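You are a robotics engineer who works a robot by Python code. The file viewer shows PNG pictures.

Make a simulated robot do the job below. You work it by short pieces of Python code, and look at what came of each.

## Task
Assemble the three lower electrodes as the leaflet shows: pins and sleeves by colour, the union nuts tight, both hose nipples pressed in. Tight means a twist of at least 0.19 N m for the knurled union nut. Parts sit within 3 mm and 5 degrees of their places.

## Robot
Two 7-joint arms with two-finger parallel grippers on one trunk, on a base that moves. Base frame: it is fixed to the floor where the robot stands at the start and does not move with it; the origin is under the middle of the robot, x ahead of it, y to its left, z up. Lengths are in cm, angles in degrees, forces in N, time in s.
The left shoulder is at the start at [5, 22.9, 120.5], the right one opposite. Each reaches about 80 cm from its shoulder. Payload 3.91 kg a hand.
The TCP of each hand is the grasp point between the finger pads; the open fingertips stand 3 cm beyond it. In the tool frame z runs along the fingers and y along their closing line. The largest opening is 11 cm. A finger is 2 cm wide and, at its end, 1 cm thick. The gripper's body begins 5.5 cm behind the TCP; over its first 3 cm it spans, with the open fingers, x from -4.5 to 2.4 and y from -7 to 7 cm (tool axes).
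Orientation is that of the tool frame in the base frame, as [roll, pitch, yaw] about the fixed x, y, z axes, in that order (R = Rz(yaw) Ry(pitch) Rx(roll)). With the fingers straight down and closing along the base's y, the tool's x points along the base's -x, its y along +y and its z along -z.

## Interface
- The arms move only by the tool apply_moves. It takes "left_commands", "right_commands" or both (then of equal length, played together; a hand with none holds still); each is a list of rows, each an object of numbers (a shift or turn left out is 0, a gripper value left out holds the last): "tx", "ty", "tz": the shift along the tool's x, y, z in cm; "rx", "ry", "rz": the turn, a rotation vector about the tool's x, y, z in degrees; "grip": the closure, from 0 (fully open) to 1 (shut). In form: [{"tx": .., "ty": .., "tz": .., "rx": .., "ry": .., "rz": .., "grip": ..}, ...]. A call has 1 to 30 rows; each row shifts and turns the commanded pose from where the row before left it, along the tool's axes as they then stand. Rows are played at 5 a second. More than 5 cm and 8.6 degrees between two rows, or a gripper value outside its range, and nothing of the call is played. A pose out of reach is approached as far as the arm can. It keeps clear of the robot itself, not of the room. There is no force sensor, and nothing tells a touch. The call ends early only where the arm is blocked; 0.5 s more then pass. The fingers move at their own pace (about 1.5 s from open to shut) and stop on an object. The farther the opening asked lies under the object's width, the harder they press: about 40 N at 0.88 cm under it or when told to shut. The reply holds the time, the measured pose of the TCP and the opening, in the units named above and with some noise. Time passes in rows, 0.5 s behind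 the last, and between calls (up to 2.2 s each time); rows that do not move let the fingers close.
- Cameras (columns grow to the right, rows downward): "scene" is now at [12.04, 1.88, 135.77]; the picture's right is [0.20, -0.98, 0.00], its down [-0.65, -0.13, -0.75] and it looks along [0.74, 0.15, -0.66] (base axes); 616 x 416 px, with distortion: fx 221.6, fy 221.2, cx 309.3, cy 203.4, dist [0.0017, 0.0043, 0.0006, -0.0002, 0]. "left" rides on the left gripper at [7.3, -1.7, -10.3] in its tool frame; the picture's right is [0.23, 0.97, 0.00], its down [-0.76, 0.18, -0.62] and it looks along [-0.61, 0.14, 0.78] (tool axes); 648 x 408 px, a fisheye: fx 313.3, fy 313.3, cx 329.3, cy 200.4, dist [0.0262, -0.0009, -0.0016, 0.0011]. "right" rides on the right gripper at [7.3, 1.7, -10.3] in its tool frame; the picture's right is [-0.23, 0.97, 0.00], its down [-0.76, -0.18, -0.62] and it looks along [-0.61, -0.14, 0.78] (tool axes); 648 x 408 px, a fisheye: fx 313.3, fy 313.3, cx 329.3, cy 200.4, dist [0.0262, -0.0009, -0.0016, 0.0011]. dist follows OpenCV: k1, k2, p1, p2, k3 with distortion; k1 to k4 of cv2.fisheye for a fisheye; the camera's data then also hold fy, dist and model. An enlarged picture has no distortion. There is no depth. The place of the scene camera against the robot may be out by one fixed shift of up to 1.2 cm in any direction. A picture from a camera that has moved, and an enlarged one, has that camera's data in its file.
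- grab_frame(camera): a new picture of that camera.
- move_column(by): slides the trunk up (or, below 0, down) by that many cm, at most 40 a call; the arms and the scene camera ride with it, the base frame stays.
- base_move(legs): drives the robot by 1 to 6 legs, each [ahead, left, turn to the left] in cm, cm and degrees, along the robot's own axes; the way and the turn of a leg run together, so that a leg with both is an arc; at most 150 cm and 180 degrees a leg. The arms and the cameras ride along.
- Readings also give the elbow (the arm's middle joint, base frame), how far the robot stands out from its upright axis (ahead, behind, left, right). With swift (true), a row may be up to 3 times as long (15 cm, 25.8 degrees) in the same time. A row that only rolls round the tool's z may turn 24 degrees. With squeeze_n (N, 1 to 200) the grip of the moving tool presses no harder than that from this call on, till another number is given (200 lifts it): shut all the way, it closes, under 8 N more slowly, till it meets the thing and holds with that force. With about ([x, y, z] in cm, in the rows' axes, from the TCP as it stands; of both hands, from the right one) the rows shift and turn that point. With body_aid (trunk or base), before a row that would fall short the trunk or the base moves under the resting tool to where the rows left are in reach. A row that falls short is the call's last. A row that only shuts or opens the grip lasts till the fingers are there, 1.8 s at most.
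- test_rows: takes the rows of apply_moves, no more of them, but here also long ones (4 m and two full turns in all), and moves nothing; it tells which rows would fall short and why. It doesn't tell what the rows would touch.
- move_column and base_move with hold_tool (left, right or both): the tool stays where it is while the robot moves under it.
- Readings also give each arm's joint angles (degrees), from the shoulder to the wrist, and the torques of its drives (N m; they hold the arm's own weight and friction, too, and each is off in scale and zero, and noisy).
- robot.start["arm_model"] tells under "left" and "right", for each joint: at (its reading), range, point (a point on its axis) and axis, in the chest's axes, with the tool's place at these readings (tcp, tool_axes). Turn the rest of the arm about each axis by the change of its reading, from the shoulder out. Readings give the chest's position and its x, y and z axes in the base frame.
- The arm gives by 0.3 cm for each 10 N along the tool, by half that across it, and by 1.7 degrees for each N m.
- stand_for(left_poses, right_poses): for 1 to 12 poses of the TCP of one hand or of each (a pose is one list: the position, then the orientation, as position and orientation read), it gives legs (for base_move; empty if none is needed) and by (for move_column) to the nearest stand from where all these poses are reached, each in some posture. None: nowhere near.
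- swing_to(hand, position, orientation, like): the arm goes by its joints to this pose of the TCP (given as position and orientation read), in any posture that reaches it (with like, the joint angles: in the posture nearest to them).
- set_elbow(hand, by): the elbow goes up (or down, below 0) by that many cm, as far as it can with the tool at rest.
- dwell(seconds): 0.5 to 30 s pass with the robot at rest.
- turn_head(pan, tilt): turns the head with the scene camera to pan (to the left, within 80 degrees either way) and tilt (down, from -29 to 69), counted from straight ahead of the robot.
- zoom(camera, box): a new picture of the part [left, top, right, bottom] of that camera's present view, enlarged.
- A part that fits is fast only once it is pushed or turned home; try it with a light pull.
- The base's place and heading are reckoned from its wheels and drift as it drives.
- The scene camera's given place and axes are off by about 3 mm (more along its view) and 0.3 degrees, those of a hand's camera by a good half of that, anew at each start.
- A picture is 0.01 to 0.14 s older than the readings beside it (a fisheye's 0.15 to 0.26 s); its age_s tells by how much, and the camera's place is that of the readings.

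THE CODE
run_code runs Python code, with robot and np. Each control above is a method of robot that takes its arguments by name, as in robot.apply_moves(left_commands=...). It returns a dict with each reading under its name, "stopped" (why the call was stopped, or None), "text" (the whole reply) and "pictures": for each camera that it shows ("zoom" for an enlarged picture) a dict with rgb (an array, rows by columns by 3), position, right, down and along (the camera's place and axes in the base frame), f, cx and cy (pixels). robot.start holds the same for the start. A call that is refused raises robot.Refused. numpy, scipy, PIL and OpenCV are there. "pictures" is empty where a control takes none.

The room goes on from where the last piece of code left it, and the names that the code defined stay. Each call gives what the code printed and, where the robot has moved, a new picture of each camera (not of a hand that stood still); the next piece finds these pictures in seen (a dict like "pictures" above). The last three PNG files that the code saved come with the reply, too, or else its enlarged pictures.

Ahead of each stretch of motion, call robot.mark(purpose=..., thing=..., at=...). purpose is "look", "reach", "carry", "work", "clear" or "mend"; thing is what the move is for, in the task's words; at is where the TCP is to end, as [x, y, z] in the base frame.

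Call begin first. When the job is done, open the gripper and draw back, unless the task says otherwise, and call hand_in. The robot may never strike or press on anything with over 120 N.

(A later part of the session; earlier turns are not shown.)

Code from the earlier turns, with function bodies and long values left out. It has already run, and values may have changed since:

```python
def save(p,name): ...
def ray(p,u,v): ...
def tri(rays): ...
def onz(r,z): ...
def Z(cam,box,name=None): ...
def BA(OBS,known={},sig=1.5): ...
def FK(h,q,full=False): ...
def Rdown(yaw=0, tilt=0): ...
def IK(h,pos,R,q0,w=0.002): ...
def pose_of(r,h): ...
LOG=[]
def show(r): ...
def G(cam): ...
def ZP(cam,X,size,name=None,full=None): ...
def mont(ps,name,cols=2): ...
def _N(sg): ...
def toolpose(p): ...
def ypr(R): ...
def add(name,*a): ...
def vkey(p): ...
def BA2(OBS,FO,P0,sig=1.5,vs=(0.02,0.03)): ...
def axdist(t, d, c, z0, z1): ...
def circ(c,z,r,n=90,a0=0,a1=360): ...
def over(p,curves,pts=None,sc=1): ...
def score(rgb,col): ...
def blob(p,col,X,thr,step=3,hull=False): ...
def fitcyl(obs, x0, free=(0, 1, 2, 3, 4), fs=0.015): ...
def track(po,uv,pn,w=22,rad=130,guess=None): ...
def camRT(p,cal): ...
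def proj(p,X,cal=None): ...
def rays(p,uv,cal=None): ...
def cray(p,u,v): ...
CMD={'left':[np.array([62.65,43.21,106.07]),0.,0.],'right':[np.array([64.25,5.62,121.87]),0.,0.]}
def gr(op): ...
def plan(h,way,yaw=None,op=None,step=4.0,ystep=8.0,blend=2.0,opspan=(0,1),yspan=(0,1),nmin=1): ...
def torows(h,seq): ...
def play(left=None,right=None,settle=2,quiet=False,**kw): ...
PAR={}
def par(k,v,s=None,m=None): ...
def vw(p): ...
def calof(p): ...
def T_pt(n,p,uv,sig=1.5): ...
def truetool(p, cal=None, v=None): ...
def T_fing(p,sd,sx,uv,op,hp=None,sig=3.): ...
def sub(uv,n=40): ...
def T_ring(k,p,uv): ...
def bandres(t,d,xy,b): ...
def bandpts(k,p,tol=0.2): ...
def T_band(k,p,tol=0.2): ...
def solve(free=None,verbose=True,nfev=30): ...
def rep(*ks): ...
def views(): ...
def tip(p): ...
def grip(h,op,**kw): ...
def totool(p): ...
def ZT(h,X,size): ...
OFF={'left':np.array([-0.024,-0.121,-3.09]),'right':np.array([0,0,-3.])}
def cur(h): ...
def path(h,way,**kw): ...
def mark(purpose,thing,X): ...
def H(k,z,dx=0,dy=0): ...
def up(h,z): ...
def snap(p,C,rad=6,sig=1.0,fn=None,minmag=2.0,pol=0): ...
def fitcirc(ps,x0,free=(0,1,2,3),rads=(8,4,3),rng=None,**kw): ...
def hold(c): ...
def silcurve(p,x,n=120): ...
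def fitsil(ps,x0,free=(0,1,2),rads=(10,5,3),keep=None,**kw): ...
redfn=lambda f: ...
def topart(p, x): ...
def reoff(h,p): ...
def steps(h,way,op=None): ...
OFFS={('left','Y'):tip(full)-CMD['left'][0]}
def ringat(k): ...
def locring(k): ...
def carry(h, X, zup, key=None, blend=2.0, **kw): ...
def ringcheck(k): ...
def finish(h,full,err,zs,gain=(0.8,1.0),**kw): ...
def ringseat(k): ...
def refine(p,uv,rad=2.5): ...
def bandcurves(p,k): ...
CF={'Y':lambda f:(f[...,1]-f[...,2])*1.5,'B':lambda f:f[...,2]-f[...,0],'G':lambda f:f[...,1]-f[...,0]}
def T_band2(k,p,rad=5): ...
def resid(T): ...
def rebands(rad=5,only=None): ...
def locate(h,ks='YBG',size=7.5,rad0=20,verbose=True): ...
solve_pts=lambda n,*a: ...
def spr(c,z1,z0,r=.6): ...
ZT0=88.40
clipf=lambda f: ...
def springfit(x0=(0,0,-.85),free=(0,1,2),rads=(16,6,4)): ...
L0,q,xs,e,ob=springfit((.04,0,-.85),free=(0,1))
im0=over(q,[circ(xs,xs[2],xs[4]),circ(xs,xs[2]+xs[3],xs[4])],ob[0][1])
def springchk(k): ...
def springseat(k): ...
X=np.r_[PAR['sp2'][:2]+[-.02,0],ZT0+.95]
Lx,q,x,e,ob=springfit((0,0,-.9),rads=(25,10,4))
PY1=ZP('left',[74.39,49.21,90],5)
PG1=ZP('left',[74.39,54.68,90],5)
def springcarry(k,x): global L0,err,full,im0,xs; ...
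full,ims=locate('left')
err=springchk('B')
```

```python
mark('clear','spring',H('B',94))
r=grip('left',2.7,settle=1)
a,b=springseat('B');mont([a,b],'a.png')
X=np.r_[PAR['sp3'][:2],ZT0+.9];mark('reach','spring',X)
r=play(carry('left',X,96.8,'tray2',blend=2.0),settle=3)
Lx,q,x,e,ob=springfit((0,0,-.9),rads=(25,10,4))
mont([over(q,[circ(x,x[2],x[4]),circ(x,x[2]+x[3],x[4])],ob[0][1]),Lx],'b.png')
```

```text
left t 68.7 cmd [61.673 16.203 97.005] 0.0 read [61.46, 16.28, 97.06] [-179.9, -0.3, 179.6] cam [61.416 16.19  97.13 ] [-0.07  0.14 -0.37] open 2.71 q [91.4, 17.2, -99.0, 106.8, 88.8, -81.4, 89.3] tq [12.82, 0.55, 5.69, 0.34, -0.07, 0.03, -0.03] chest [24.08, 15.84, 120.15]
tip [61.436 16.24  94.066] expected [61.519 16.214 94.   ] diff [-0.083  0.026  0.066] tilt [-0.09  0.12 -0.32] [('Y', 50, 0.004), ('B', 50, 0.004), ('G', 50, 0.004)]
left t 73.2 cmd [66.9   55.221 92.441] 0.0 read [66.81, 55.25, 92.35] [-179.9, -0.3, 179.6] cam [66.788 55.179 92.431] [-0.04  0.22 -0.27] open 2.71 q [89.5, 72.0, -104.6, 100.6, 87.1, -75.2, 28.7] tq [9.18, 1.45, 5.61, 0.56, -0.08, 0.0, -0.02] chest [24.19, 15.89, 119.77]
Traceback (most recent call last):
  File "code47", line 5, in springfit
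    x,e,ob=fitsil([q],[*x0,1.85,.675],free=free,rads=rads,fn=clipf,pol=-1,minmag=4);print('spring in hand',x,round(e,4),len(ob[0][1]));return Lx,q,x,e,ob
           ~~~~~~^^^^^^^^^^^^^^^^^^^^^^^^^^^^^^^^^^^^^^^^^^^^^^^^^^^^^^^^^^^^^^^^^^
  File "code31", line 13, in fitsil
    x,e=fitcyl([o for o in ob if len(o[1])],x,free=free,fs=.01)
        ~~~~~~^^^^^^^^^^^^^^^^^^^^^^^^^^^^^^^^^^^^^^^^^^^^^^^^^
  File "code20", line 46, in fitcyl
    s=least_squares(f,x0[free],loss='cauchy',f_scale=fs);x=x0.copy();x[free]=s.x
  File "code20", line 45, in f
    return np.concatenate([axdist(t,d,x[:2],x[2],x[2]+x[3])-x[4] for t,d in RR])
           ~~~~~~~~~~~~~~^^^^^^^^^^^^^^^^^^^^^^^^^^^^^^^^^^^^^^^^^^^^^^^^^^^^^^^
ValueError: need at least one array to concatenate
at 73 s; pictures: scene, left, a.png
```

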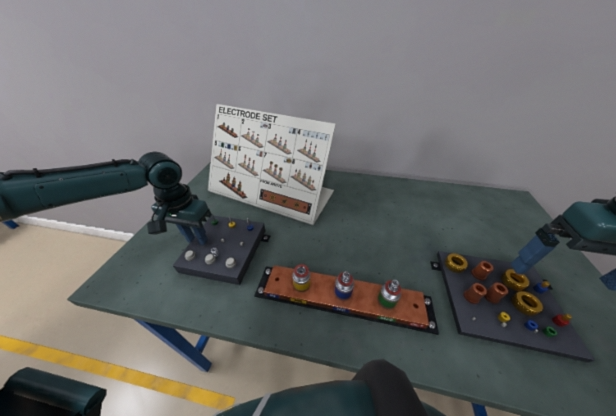

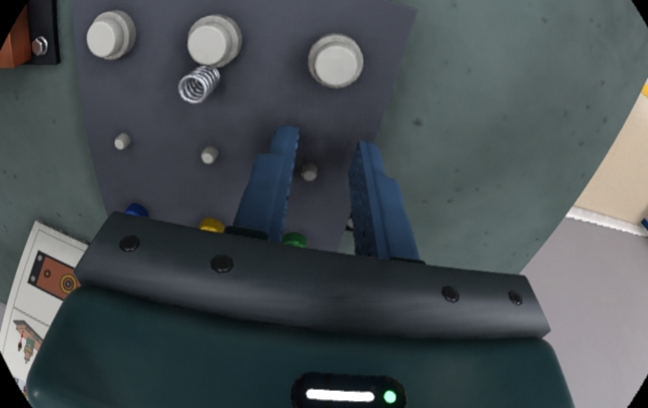

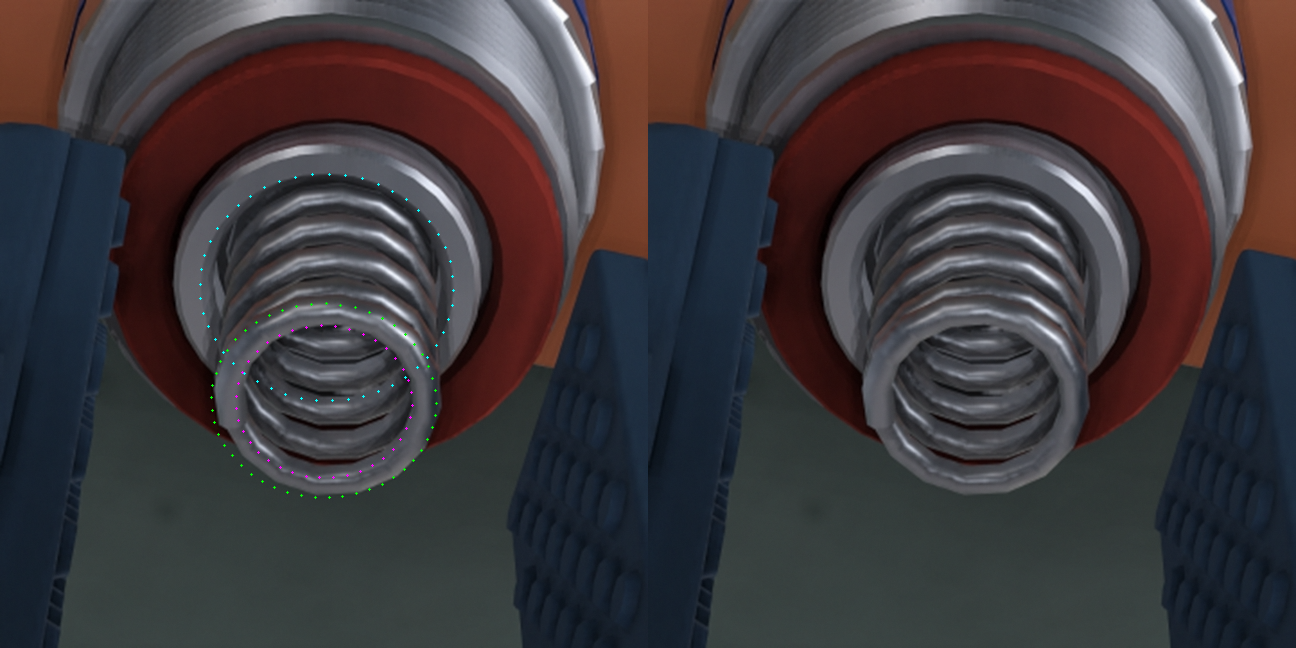

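```python
M1=Z('left',[160,10,255,115],'a.png');M2=Z('scene',[192,238,240,272],'b.png');M3=Z('left',[90,100,350,260],'c.png')
print([ (r_['clock'],r_['stopped']) for r_ in LOG[-4:]])
```

```text
[(66.6, None), (67.9, None), (68.7, None), (73.2, None)]
at 73 s; pictures: a.png, b.png, c.png
```

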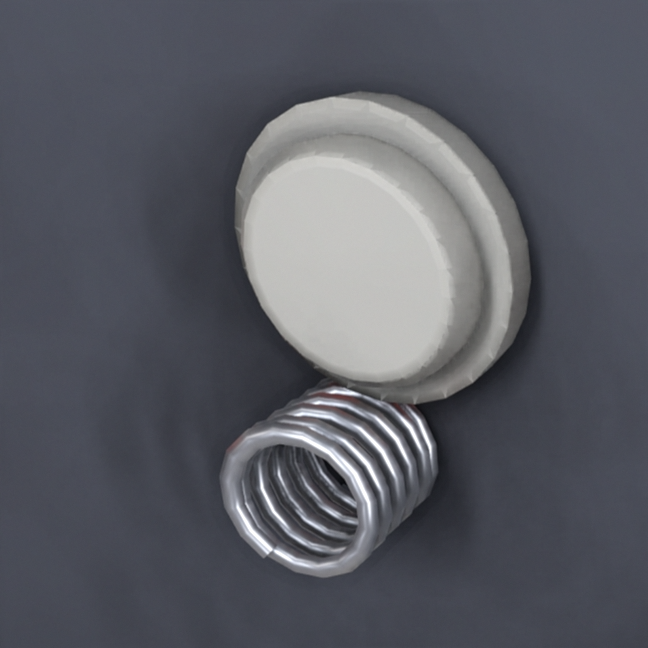

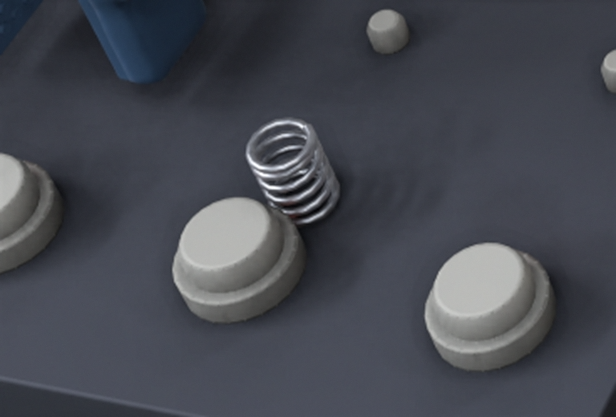

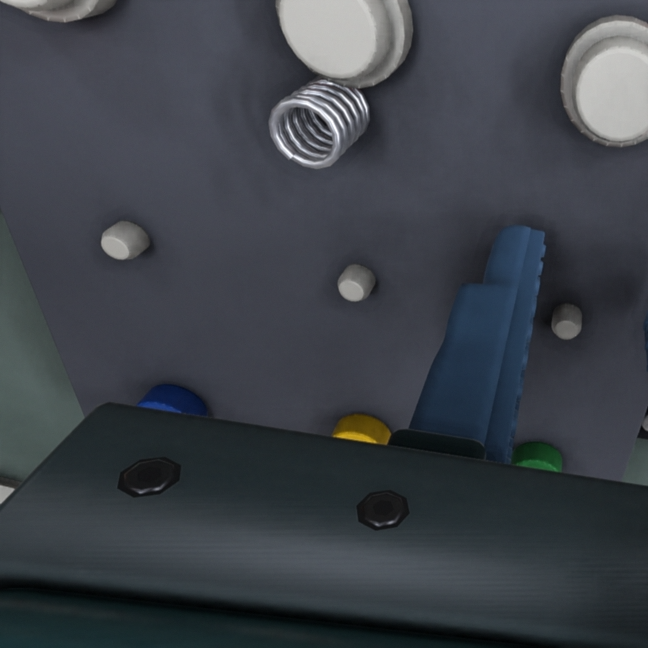

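```python
full=G('left');v=vw(full)
for k,uv in (('peg1',(120,243)),('peg2',(354,289)),('peg3',(566,329))): T_pt(k,M3,uv,2.)
T_pt('post2',M1,(345,268),3.);solve([v]);print(tip(full),cur('left'))
T_pt('post2',M2,(230,231),2.);T_pt('post1',M2,(483,278),2.);T_pt('peg2',M2,(386,22),2.);solve([vw(M2)])
X,res=tri([cray(M1,296,503),cray(M2,283,146)]);print(X,res)
xw,e,ob=fitsil([M1,M2],[X[0],X[1],88.45,1.85,.675],free=(0,1),rads=(10,4),fn=lambda f:np.minimum(f.mean(2),110),pol=-1,minmag=4);print(xw,e)
robot.dwell(seconds=.5)
M4=Z('left',[160,10,255,115])
mont([over(p,[circ(xw,xw[2],xw[4],40),circ(xw,xw[2]+xw[3],xw[4],40)]) for p in (M1,M2,M4)],'a.png',3)
```

```text
its 4 median |r| 0.8262555974799852
[66.88  55.176 89.462] [66.777 55.142 89.3  ]
its 3 median |r| 0.6705520584707756
[64.465 48.835 90.266] [0.049702195670887565, 0.04970219567089765]
[64.443 48.912 88.45   1.85   0.675] 0.008386425062183012
at 74 s; pictures: scene, a.png
```

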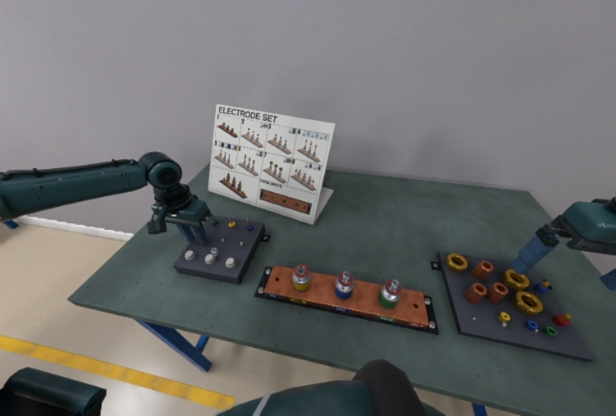

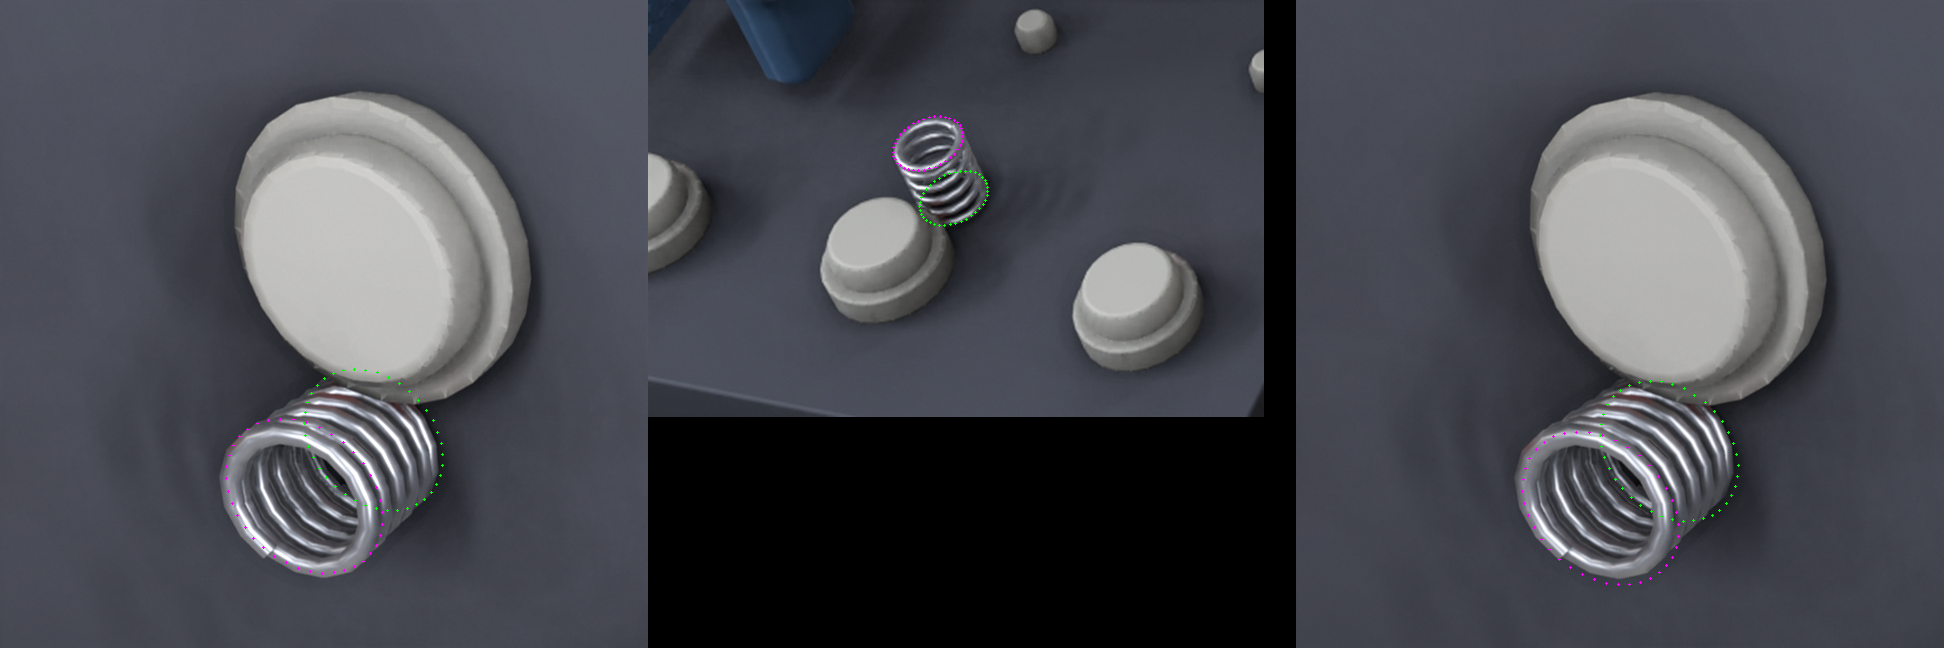

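```python
def plan(h,way,yaw=None,op=None,step=4.0,blend=2.0,opspan=(0,1),yspan=(0,1),nmin=1,v0=.7,v1=.35,k1=.28):
    p0,y0,g0=CMD[h];pts=[p0]+[np.array(w,float) for w in way];y1=y0 if yaw is None else yaw;g1=g0 if op is None else gr(op)
    D=[pts[0]]
    for i in range(1,len(pts)-1):
        a,b,c=pts[i-1:i+2];la,lc=np.linalg.norm(b-a),np.linalg.norm(c-b)
        if la<1e-6 or lc<1e-6: continue
        A=b+(a-b)/la*min(blend,la/2);C=b+(c-b)/lc*min(blend,lc/2)
        D+=[(1-s)**2*A+2*s*(1-s)*b+s*s*C for s in np.linspace(0,1,9)]
    D.append(pts[-1]);D=np.array(D);S=np.r_[0,np.cumsum(np.linalg.norm(np.diff(D,axis=0),axis=1))];L=S[-1]
    s=np.linspace(0,L,400);v=np.minimum(step,np.minimum(v0+.55*s,v1*.85+k1*(L-s)))
    if abs(y1-y0)>1e-6:
        m=(s>=yspan[0]*L-1)&(s<=yspan[1]*L+1);v[m]=np.minimum(v[m],7.5/abs(y1-y0)*(yspan[1]-yspan[0])*L)
    tt=np.r_[0,np.cumsum(np.diff(s)/((v[1:]+v[:-1])/2))];n=int(max(nmin,np.ceil(tt[-1])));out=[]
    for k in range(1,n+1):
        sk=np.interp(k/n*tt[-1],tt,s);u=sk/L
        p=np.array([np.interp(sk,S,D[:,j]) for j in range(3)])
        fy=np.clip((u-yspan[0])/(yspan[1]-yspan[0]),0,1);fg=np.clip((u-opspan[0])/(opspan[1]-opspan[0]),0,1)
        out.append((p,y0+(y1-y0)*fy,g0+(g1-g0)*fg))
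    return out
OFF['left']=(OFF['left']+tip(full)-CMD['left'][0])/2
X=np.array([64.65,48.87,89.42]);mark('mend','spring',X)
r=play(carry('left',X,92.6,None,blend=1.2),settle=2)
Lx,q,x,e,ob=springfit((-.18,0,-.97),rads=(25,10,4))
mont([over(q,[circ(x,x[2],x[4]),circ(x,x[2]+x[3],x[4])],ob[0][1]),Lx,ZP('scene',[64.4,48.9,89.5],6)],'b.png',3)
```

```text
left t 76.4 cmd [64.721 48.932 92.48 ] 0.0 read [64.57, 48.88, 92.47] [-179.9, -0.3, 179.6] cam [64.684 48.826 92.514] [-0.11  0.02 -0.27] open 2.71 q [88.1, 69.3, -104.4, 110.7, 83.6, -75.2, 42.1] tq [9.79, 1.29, 5.48, 0.93, -0.07, 0.0, -0.02] chest [24.13, 15.85, 120.24]
spring in hand [-0.137  0.025 -1.032  1.85   0.675] 0.0036 96
at 76 s; pictures: scene, left, b.png
```

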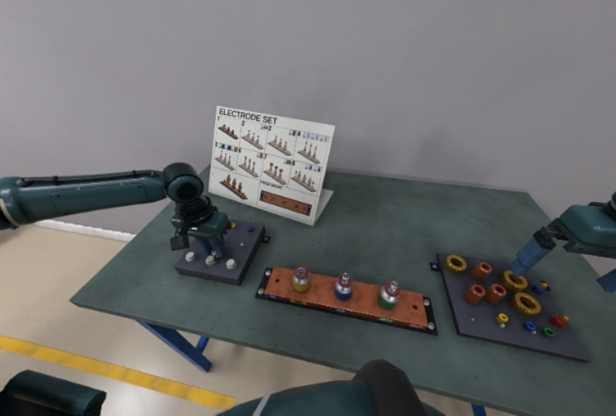

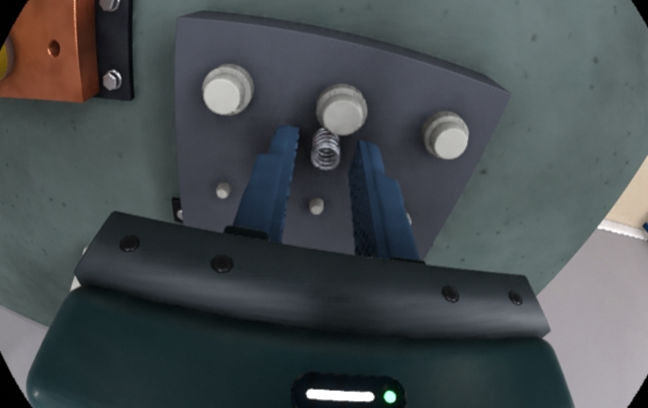

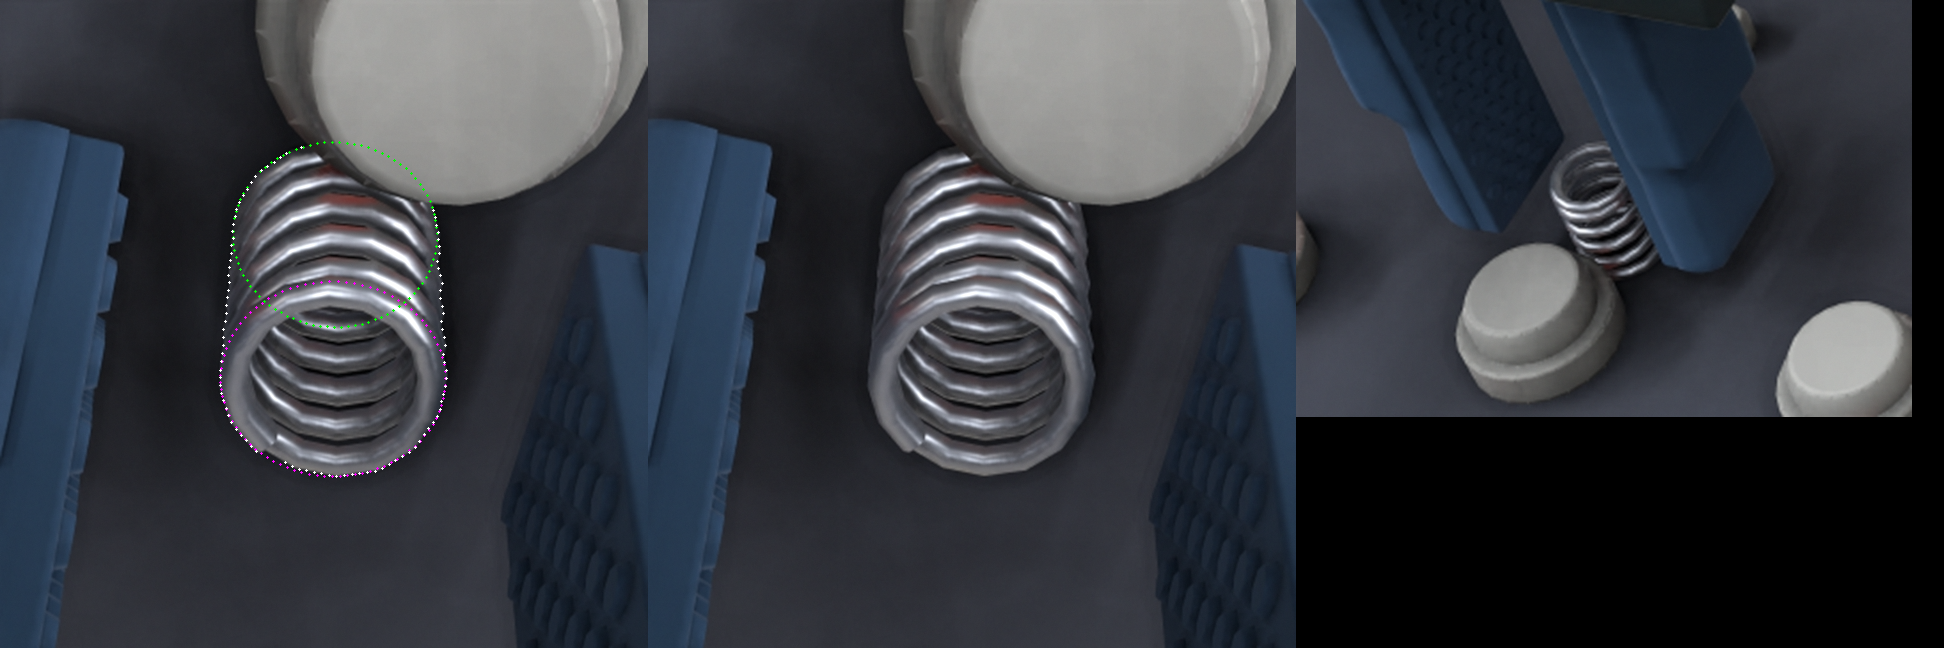

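```python
springcarry('Y',x)
```

```text
1.3
spring in hand [-0.096  0.012 -1.116  1.85   0.675] 0.0062 50
left t 82.8 cmd [61.758 25.688 97.886] 0.0 read [61.6, 25.7, 97.89] [-179.9, -0.3, 179.6] cam [61.599 25.544 97.943] [-0.1   0.11 -0.31] open 1.3 q [94.0, 35.1, -100.2, 117.4, 89.4, -81.5, 81.9] tq [12.11, 0.94, 5.46, 0.38, -0.05, 0.03, -0.02] chest [23.96, 15.77, 119.92]
tip [61.548 25.67  94.969] expected [61.558 25.688 94.866] diff [-0.011 -0.018  0.102] tilt [-0.11  0.1  -0.31] [('Y', 50, 0.003), ('B', 50, 0.002), ('G', 50, 0.003)]
slip px [0.15  0.178] 0.61 bottom [61.45  25.68  93.853] err [-0.013 -0.019]
at 83 s; pictures: scene, left, a.png
```

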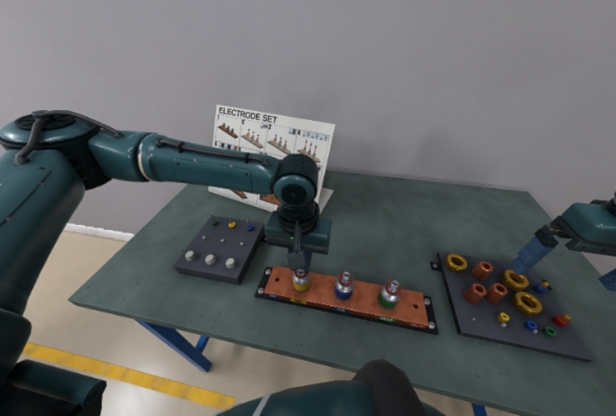

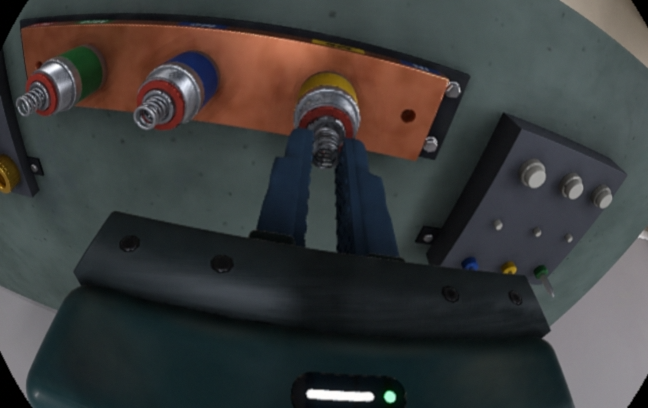

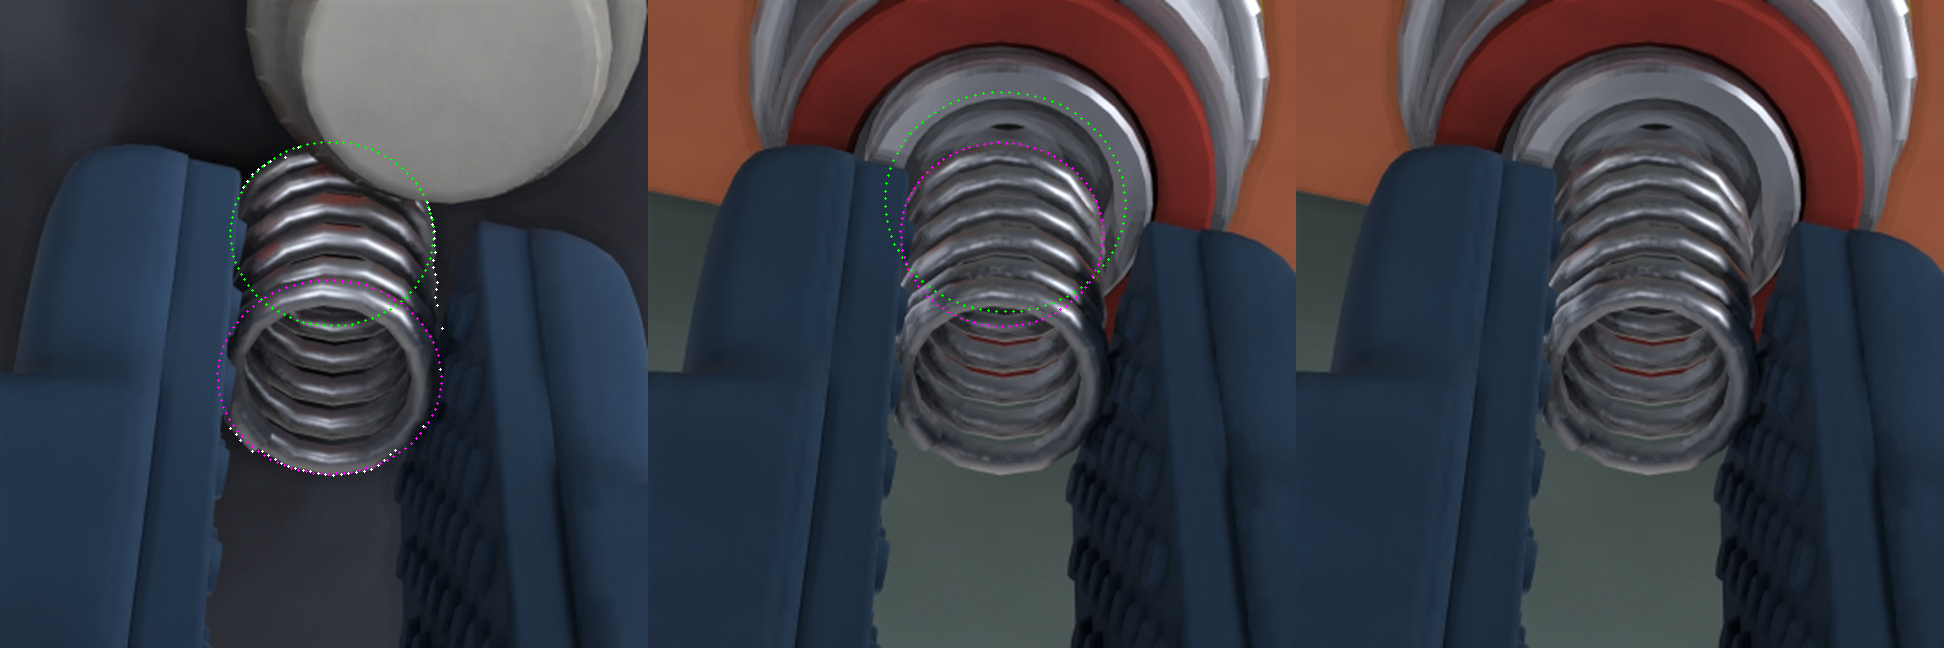

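```python
r=finish('left',full,[-.04,-.019],[94.8,94.55,94.28,94.06],gain=(1,.7))
full,ims=locate('left');err=springchk('Y')
```

```text
left t 84.1 cmd [61.798 25.701 96.978] 0.0 read [61.53, 25.76, 96.98] [-179.9, -0.3, 179.6] cam [61.614 25.754 97.04 ] [-0.05  0.07 -0.21] open 1.3 q [93.0, 35.0, -100.8, 117.2, 88.1, -80.7, 82.0] tq [12.04, 0.46, 5.33, 0.4, -0.05, 0.01, -0.03] chest [23.96, 15.77, 119.92]
tip [61.566 25.673 94.061] expected [61.588 25.684 94.06 ] diff [-0.021 -0.01   0.001] tilt [-0.09  0.07 -0.29] [('Y', 50, 0.004), ('B', 50, 0.003), ('G', 50, 0.004)]
slip px [0.079 0.163] 0.6 bottom [61.469 25.683 92.945] err [ 0.007 -0.016]
at 84 s; pictures: scene, left, a.png
```

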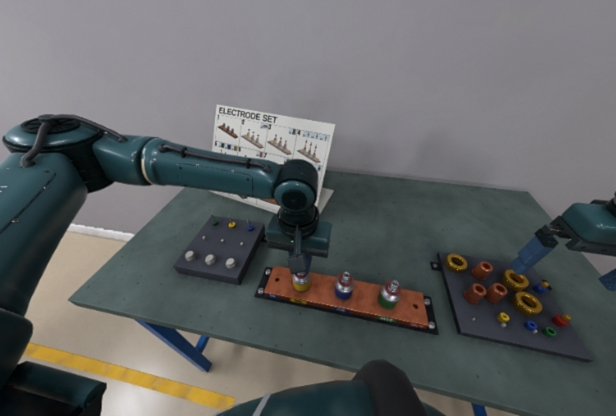

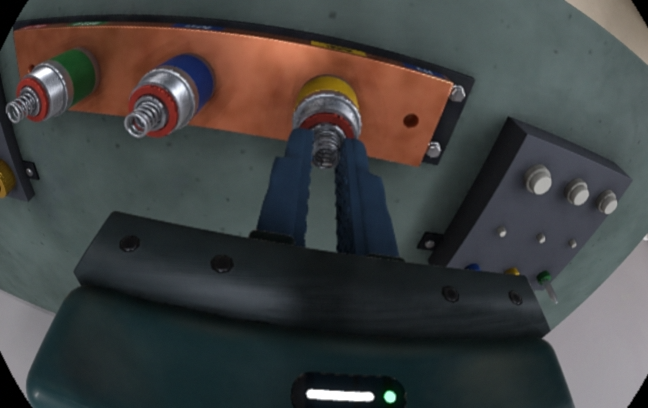

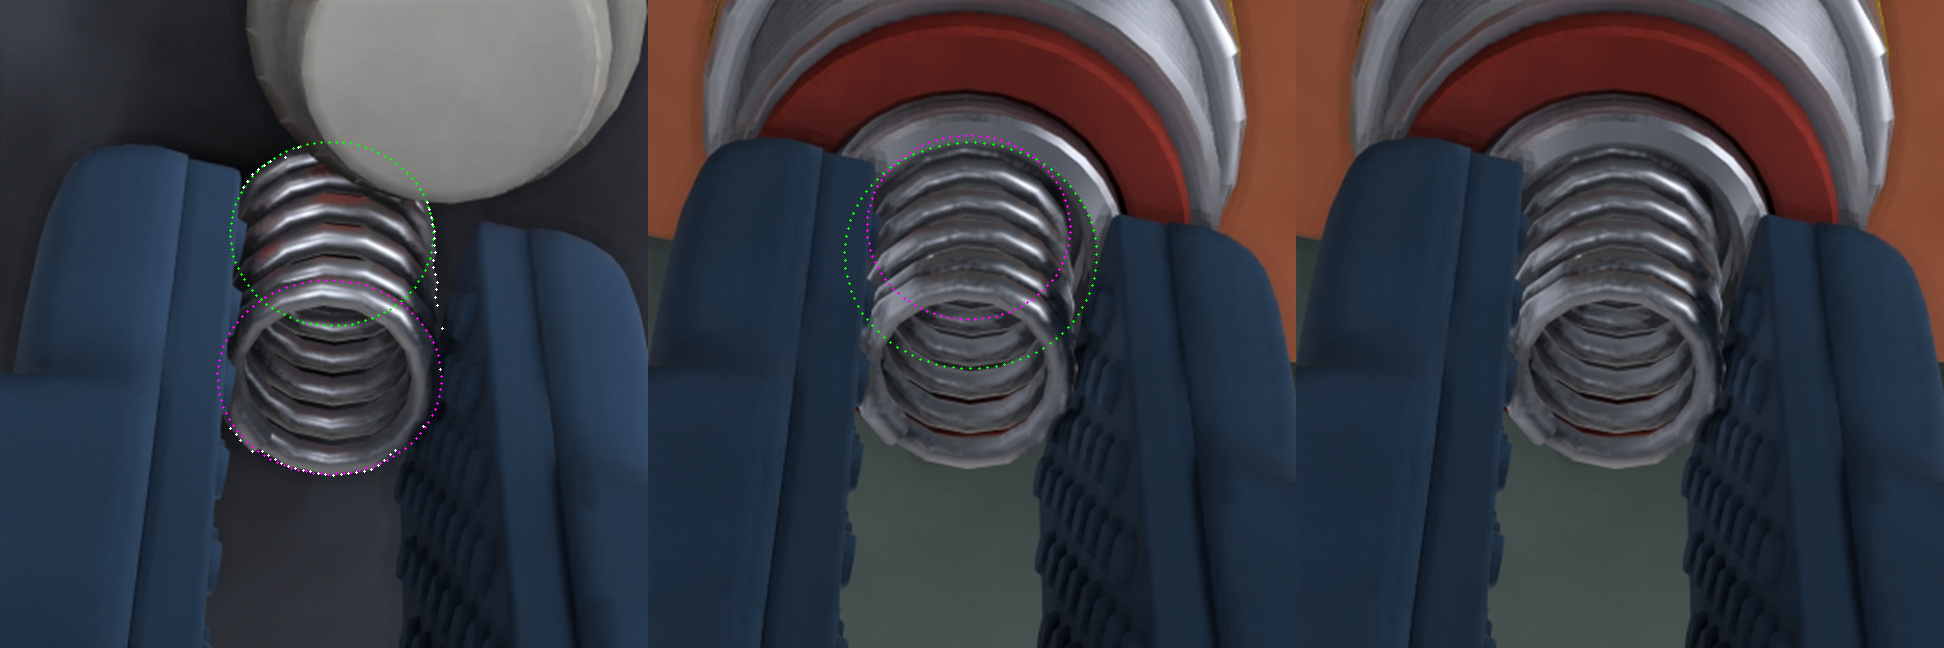

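```python
mark('clear','spring',H('Y',94))
r=grip('left',3.0,settle=1)
a,b=springseat('Y')
PIN={'G':np.array([74.38,54.69]),'Y':np.array([74.39,49.21]),'B':np.array([74.38,43.71])}
sp=Z('scene',[205,212,262,240])
mont([a,over(sp,[circ(PIN[k],89.2,.84,30) for k in 'GYB']),ZP('left',H('B',93.9),4),ZP('left',H('G',93.9),4)],'a.png')
```

```text
left t 84.9 cmd [61.798 25.701 96.978] 0.0 read [61.53, 25.76, 96.98] [-179.9, -0.3, 179.6] cam [61.614 25.744 97.04 ] [-0.05  0.07 -0.22] open 3.03 q [93.0, 34.9, -100.8, 117.2, 88.1, -80.7, 82.0] tq [12.01, 0.7, 5.32, 0.32, -0.05, 0.02, -0.02] chest [23.96, 15.77, 119.92]
tip [61.559 25.672 94.059] expected [61.588 25.684 94.06 ] diff [-0.029 -0.012 -0.001] tilt [-0.08  0.08 -0.3 ] [('Y', 50, 0.003), ('B', 50, 0.004), ('G', 50, 0.003)]
at 85 s; pictures: scene, left, a.png
```

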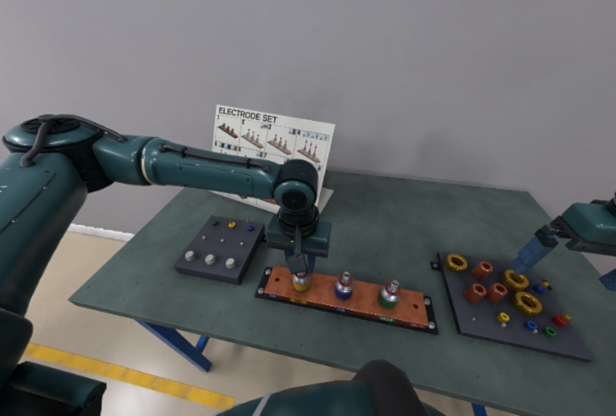

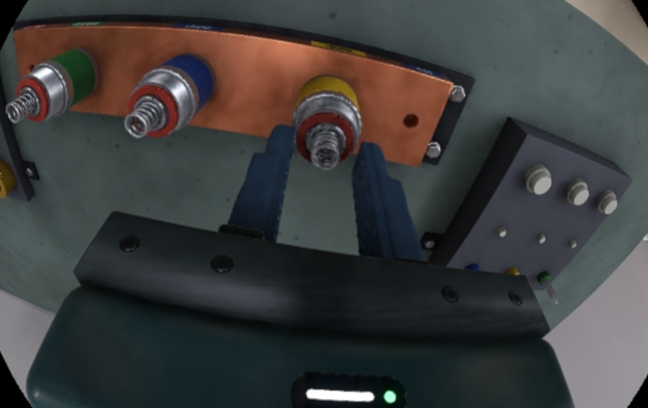

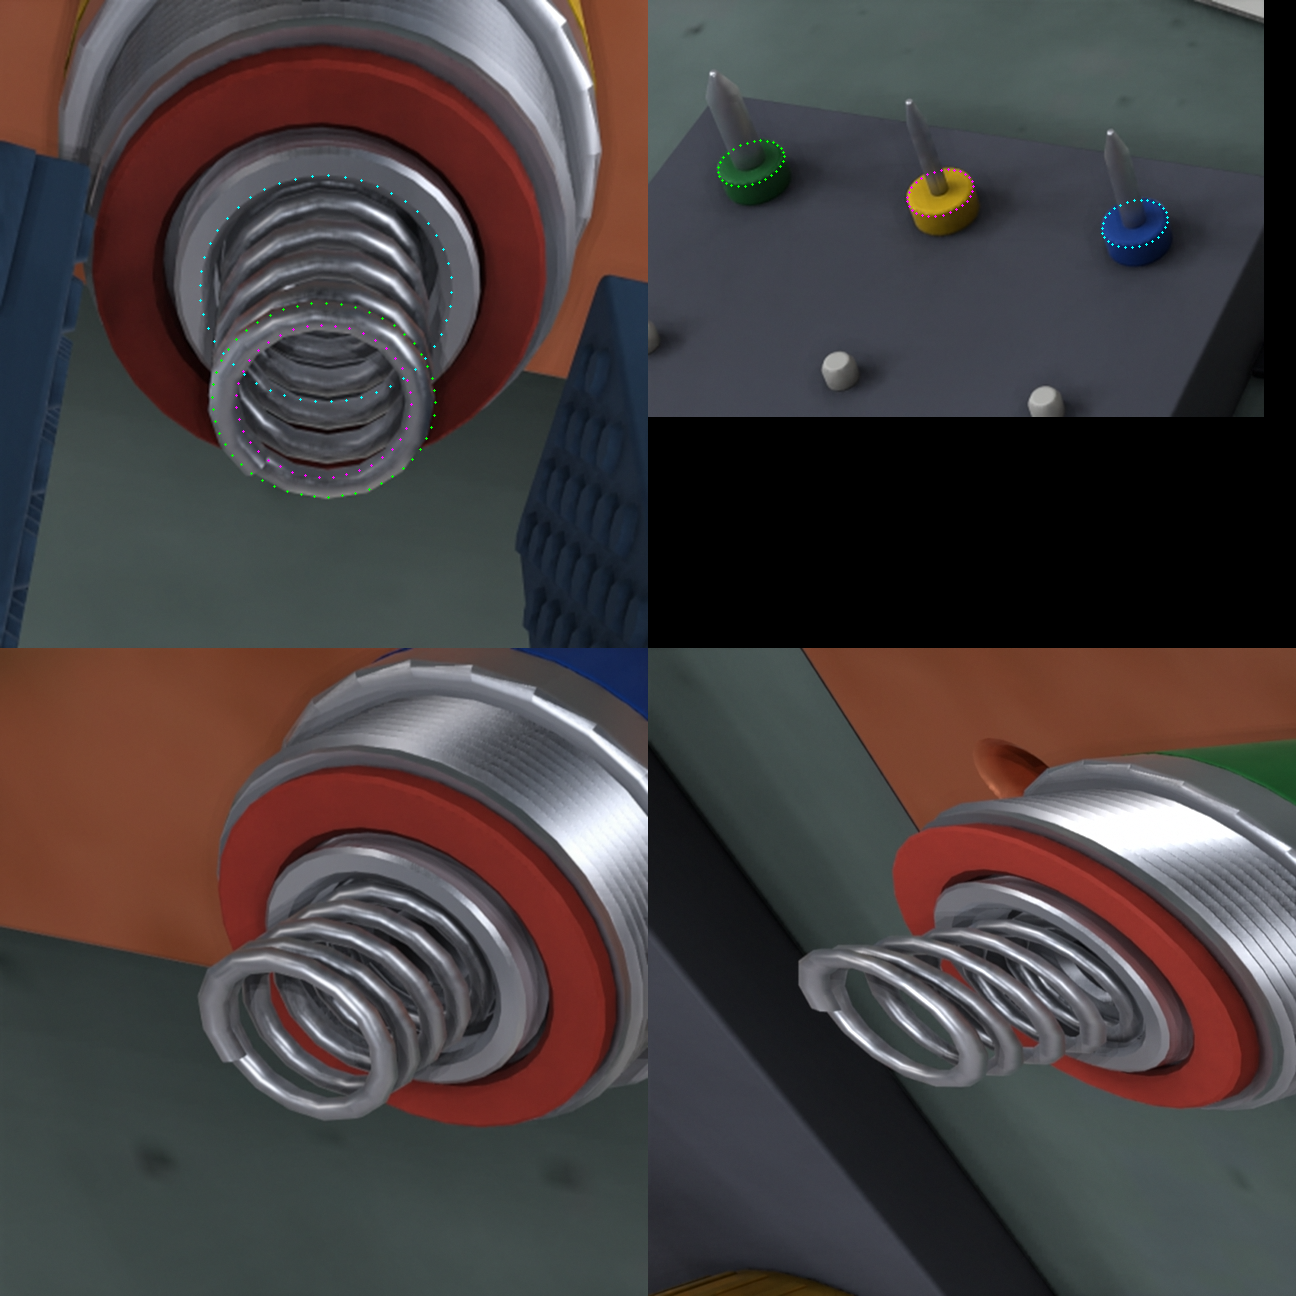

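```python
OFFS['left','pin']=np.array([-.12,-.06,-3.08])
CFP={'G':CF['G'],'B':CF['B'],'Y':CF['Y']}
def pinfit(k,x0=(0,0,-.2),free=(0,1,2),rads=(22,8,4),size=5.5):
    Lx=ZT('left',[0,0,.6],size);q=totool(Lx)
    x,e,ob=fitsil([q],[*x0,.81,.842],free=free,rads=rads,fn=lambda f:np.minimum(CFP[k](f),25),pol=-1,minmag=2);print('collar in hand',x,round(e,4),len(ob[0][1]))
    return Lx,q,x,over(q,[circ(x,x[2],x[4],50),circ(x,x[2]+x[3],x[4],50),[x[0],x[1],x[2]+4.17]],ob[0][1])
def pinreach(k):
    X=np.r_[PIN[k],88.62];mark('reach','pin',X)
    r=play(carry('left',X,max(97,cur('left')[2]+5.5 if cur('left')[2]>94.5 else 0),'pin',blend=2.0,op=3.0),settle=2)
    Lx,q,x,im=pinfit(k);mont([im,Lx],'a.png');return x
x=pinreach('G')
```

```text
left t 89.2 cmd [74.5  54.75 91.7 ] 0.0 read [74.39, 54.75, 91.69] [-179.9, -0.3, 179.6] cam [74.389 54.664 91.671] [-0.09  0.13 -0.39] open 3.03 q [87.1, 58.6, -102.5, 81.2, 90.9, -75.0, 22.3] tq [12.31, 1.95, 5.48, 0.26, -0.06, -0.02, -0.05] chest [24.05, 15.86, 119.74]
collar in hand [-0.015  0.099 -0.345  0.81   0.842] 0.0035 94
at 89 s; pictures: scene, left, a.png
```

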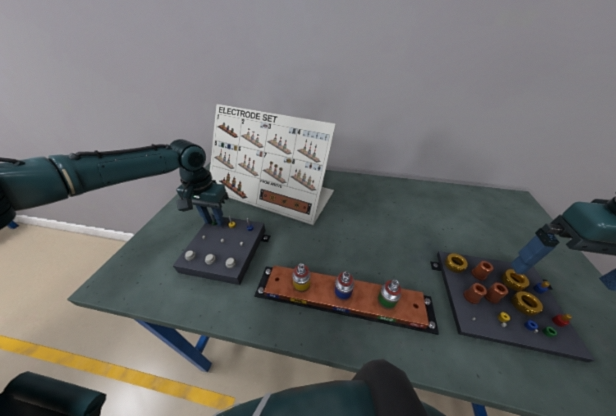

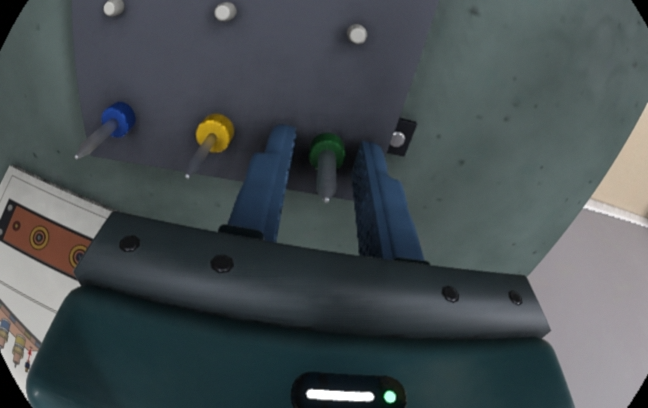

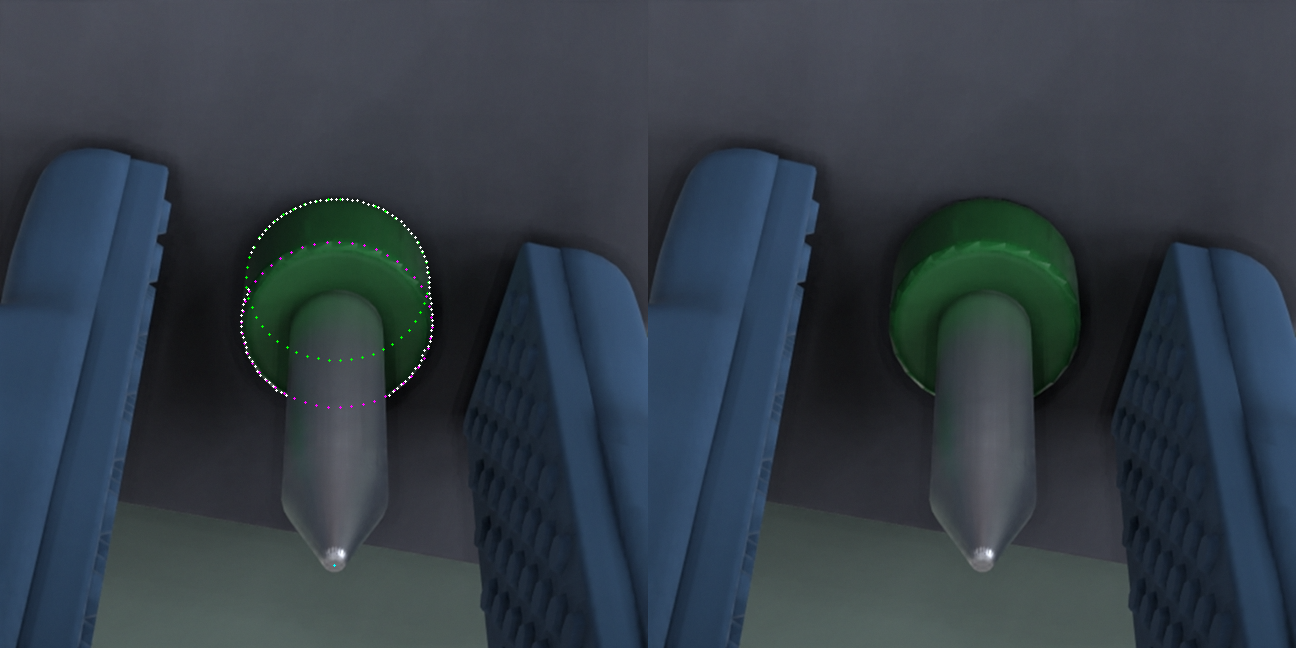

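```python
full=G('left');v=vw(full)
pk={k:ZP('left',np.r_[PIN[k],90],6,full=full) for k in 'YB'};pe={k:ZP('left',PAR[k],3,full=full) for k in ('peg3',)}
for k in 'YB':
    q=totool(pk[k]);x0=np.r_[PIN[k]-PIN['G']+x[:2],-.28]
    xx,e,ob=fitsil([q],[*x0,.81,.842],free=(0,1,2),rads=(22,8,4),fn=lambda f:np.minimum(CFP[k](f),25),pol=-1,minmag=2);print(k,xx,e)
    xx,e,ob=fitsil([q],[*x0,.81,.842],free=(0,1,3,4),rads=(22,8,4),fn=lambda f:np.minimum(CFP[k](f),25),pol=-1,minmag=2);print(k,xx,e)
    pk[k+'o']=over(q,[circ(xx,xx[2],xx[4],50),circ(xx,xx[2]+xx[3],xx[4],50),[xx[0],xx[1],xx[2]+4.15]])
Lx,q,xx,im=pinfit('G',(-.05,.08,-.28),free=(0,1,3,4))
mont([pk['Yo'],pk['Bo']],'a.png')
```

```text
Y [-0.122 -5.333 -0.069  0.81   0.842] 0.0028822611102667928
Y [-0.01  -5.392 -0.28   0.832  0.853] 0.0027092958873451978
B [ -0.085 -10.726  -0.058   0.81    0.842] 0.003337497021833724
B [  0.035 -10.878  -0.28    0.828   0.855] 0.003183862810677507
collar in hand [-0.046  0.091 -0.28   0.792  0.84 ] 0.003 89
at 89 s; pictures: a.png
```

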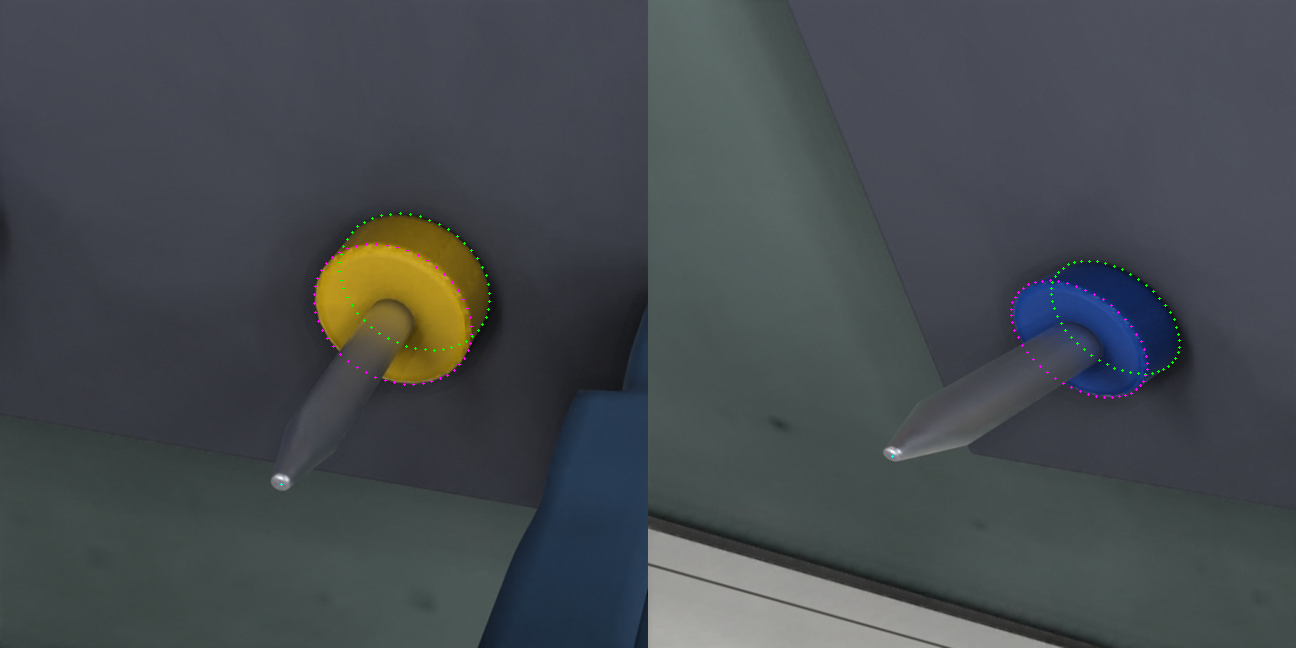

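```python
def nudge_grip(h,d,sq):
    p,y,g=CMD[h];d=np.array(d,float)
    seq=([(p+d,y,g)] if np.linalg.norm(d)>.03 else []);seq+=[((seq[0][0] if seq else p),y,1.0)]
    r=play(**{h:seq},settle=1,quiet=True,squeeze_n=sq);print('opening',r[h+'_opening']);return r
def pinfit(k,x0=(0,0,-.2),free=(0,1,2),rads=(22,8,4),size=5.5):
    Lx=ZT('left',[0,0,.6],size);q=totool(Lx)
    x,e,ob=fitsil([q],[*x0,.81 if k=='G' else .825,.842 if k=='G' else .853],free=free,rads=rads,fn=lambda f:np.minimum(CFP[k](f),25),pol=-1,minmag=2);print('collar in hand',x,round(e,4),len(ob[0][1]))
    return Lx,q,x,over(q,[circ(x,x[2],x[4],50),circ(x,x[2]+x[3],x[4],50),[x[0],x[1],x[2]+4.12]],ob[0][1])
OFFS['left','pin']=OFFS['left','pin']+[.04,-.07,.06]
nudge_grip('left',[0,.08,-.07],12)
P0_,q,xp,im0=pinfit('G',(-.05,0,-.21),free=(0,1))
mark('carry','pin',H('G',95.1))
r=play(carry('left',H('G',99.0,-xp[0],0),101,'G',blend=1.5),settle=3)
full,ims=locate('left')
Lx=ZT('left',[0,0,-.3],7.5);q=totool(Lx)
ax=lambda x,z0,z1:np.c_[np.full(12,x[0]),np.full(12,x[1]),np.linspace(z0,z1,12)]
mont([im0,over(q,[circ(xp,xp[2]+.81,.85,40),ax(xp,-3.2,-1),[xp[0],xp[1],xp[2]+4.12]]),Lx,ZP('right',H('G',97.5),7),ZP('scene',H('G',97.5),8)],'a.png',3)
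```

```text
opening 1.59
collar in hand [-0.004 -0.007 -0.21   0.81   0.842] 0.0028 48
left t 96.6 cmd [ 61.739   6.718 102.003] 0.0 read [61.46, 6.72, 102.02] [-179.9, -0.2, 179.6] cam [ 61.527   6.772 102.093] [-0.04  0.12 -0.32] open 1.59 q [95.9, 0.1, -95.3, 91.3, 95.8, -84.5, 90.5] tq [13.36, 2.12, 5.86, -0.12, -0.05, 0.03, -0.04] chest [24.03, 15.74, 120.64]
tip [61.48   6.751 99.019] expected [61.516  6.733 99.   ] diff [-0.036  0.018  0.019] tilt [-0.07  0.12 -0.31] [('Y', 50, 0.002), ('B', 50, 0.005), ('G', 50, 0.003)]
at 97 s; pictures: scene, left, a.png
```

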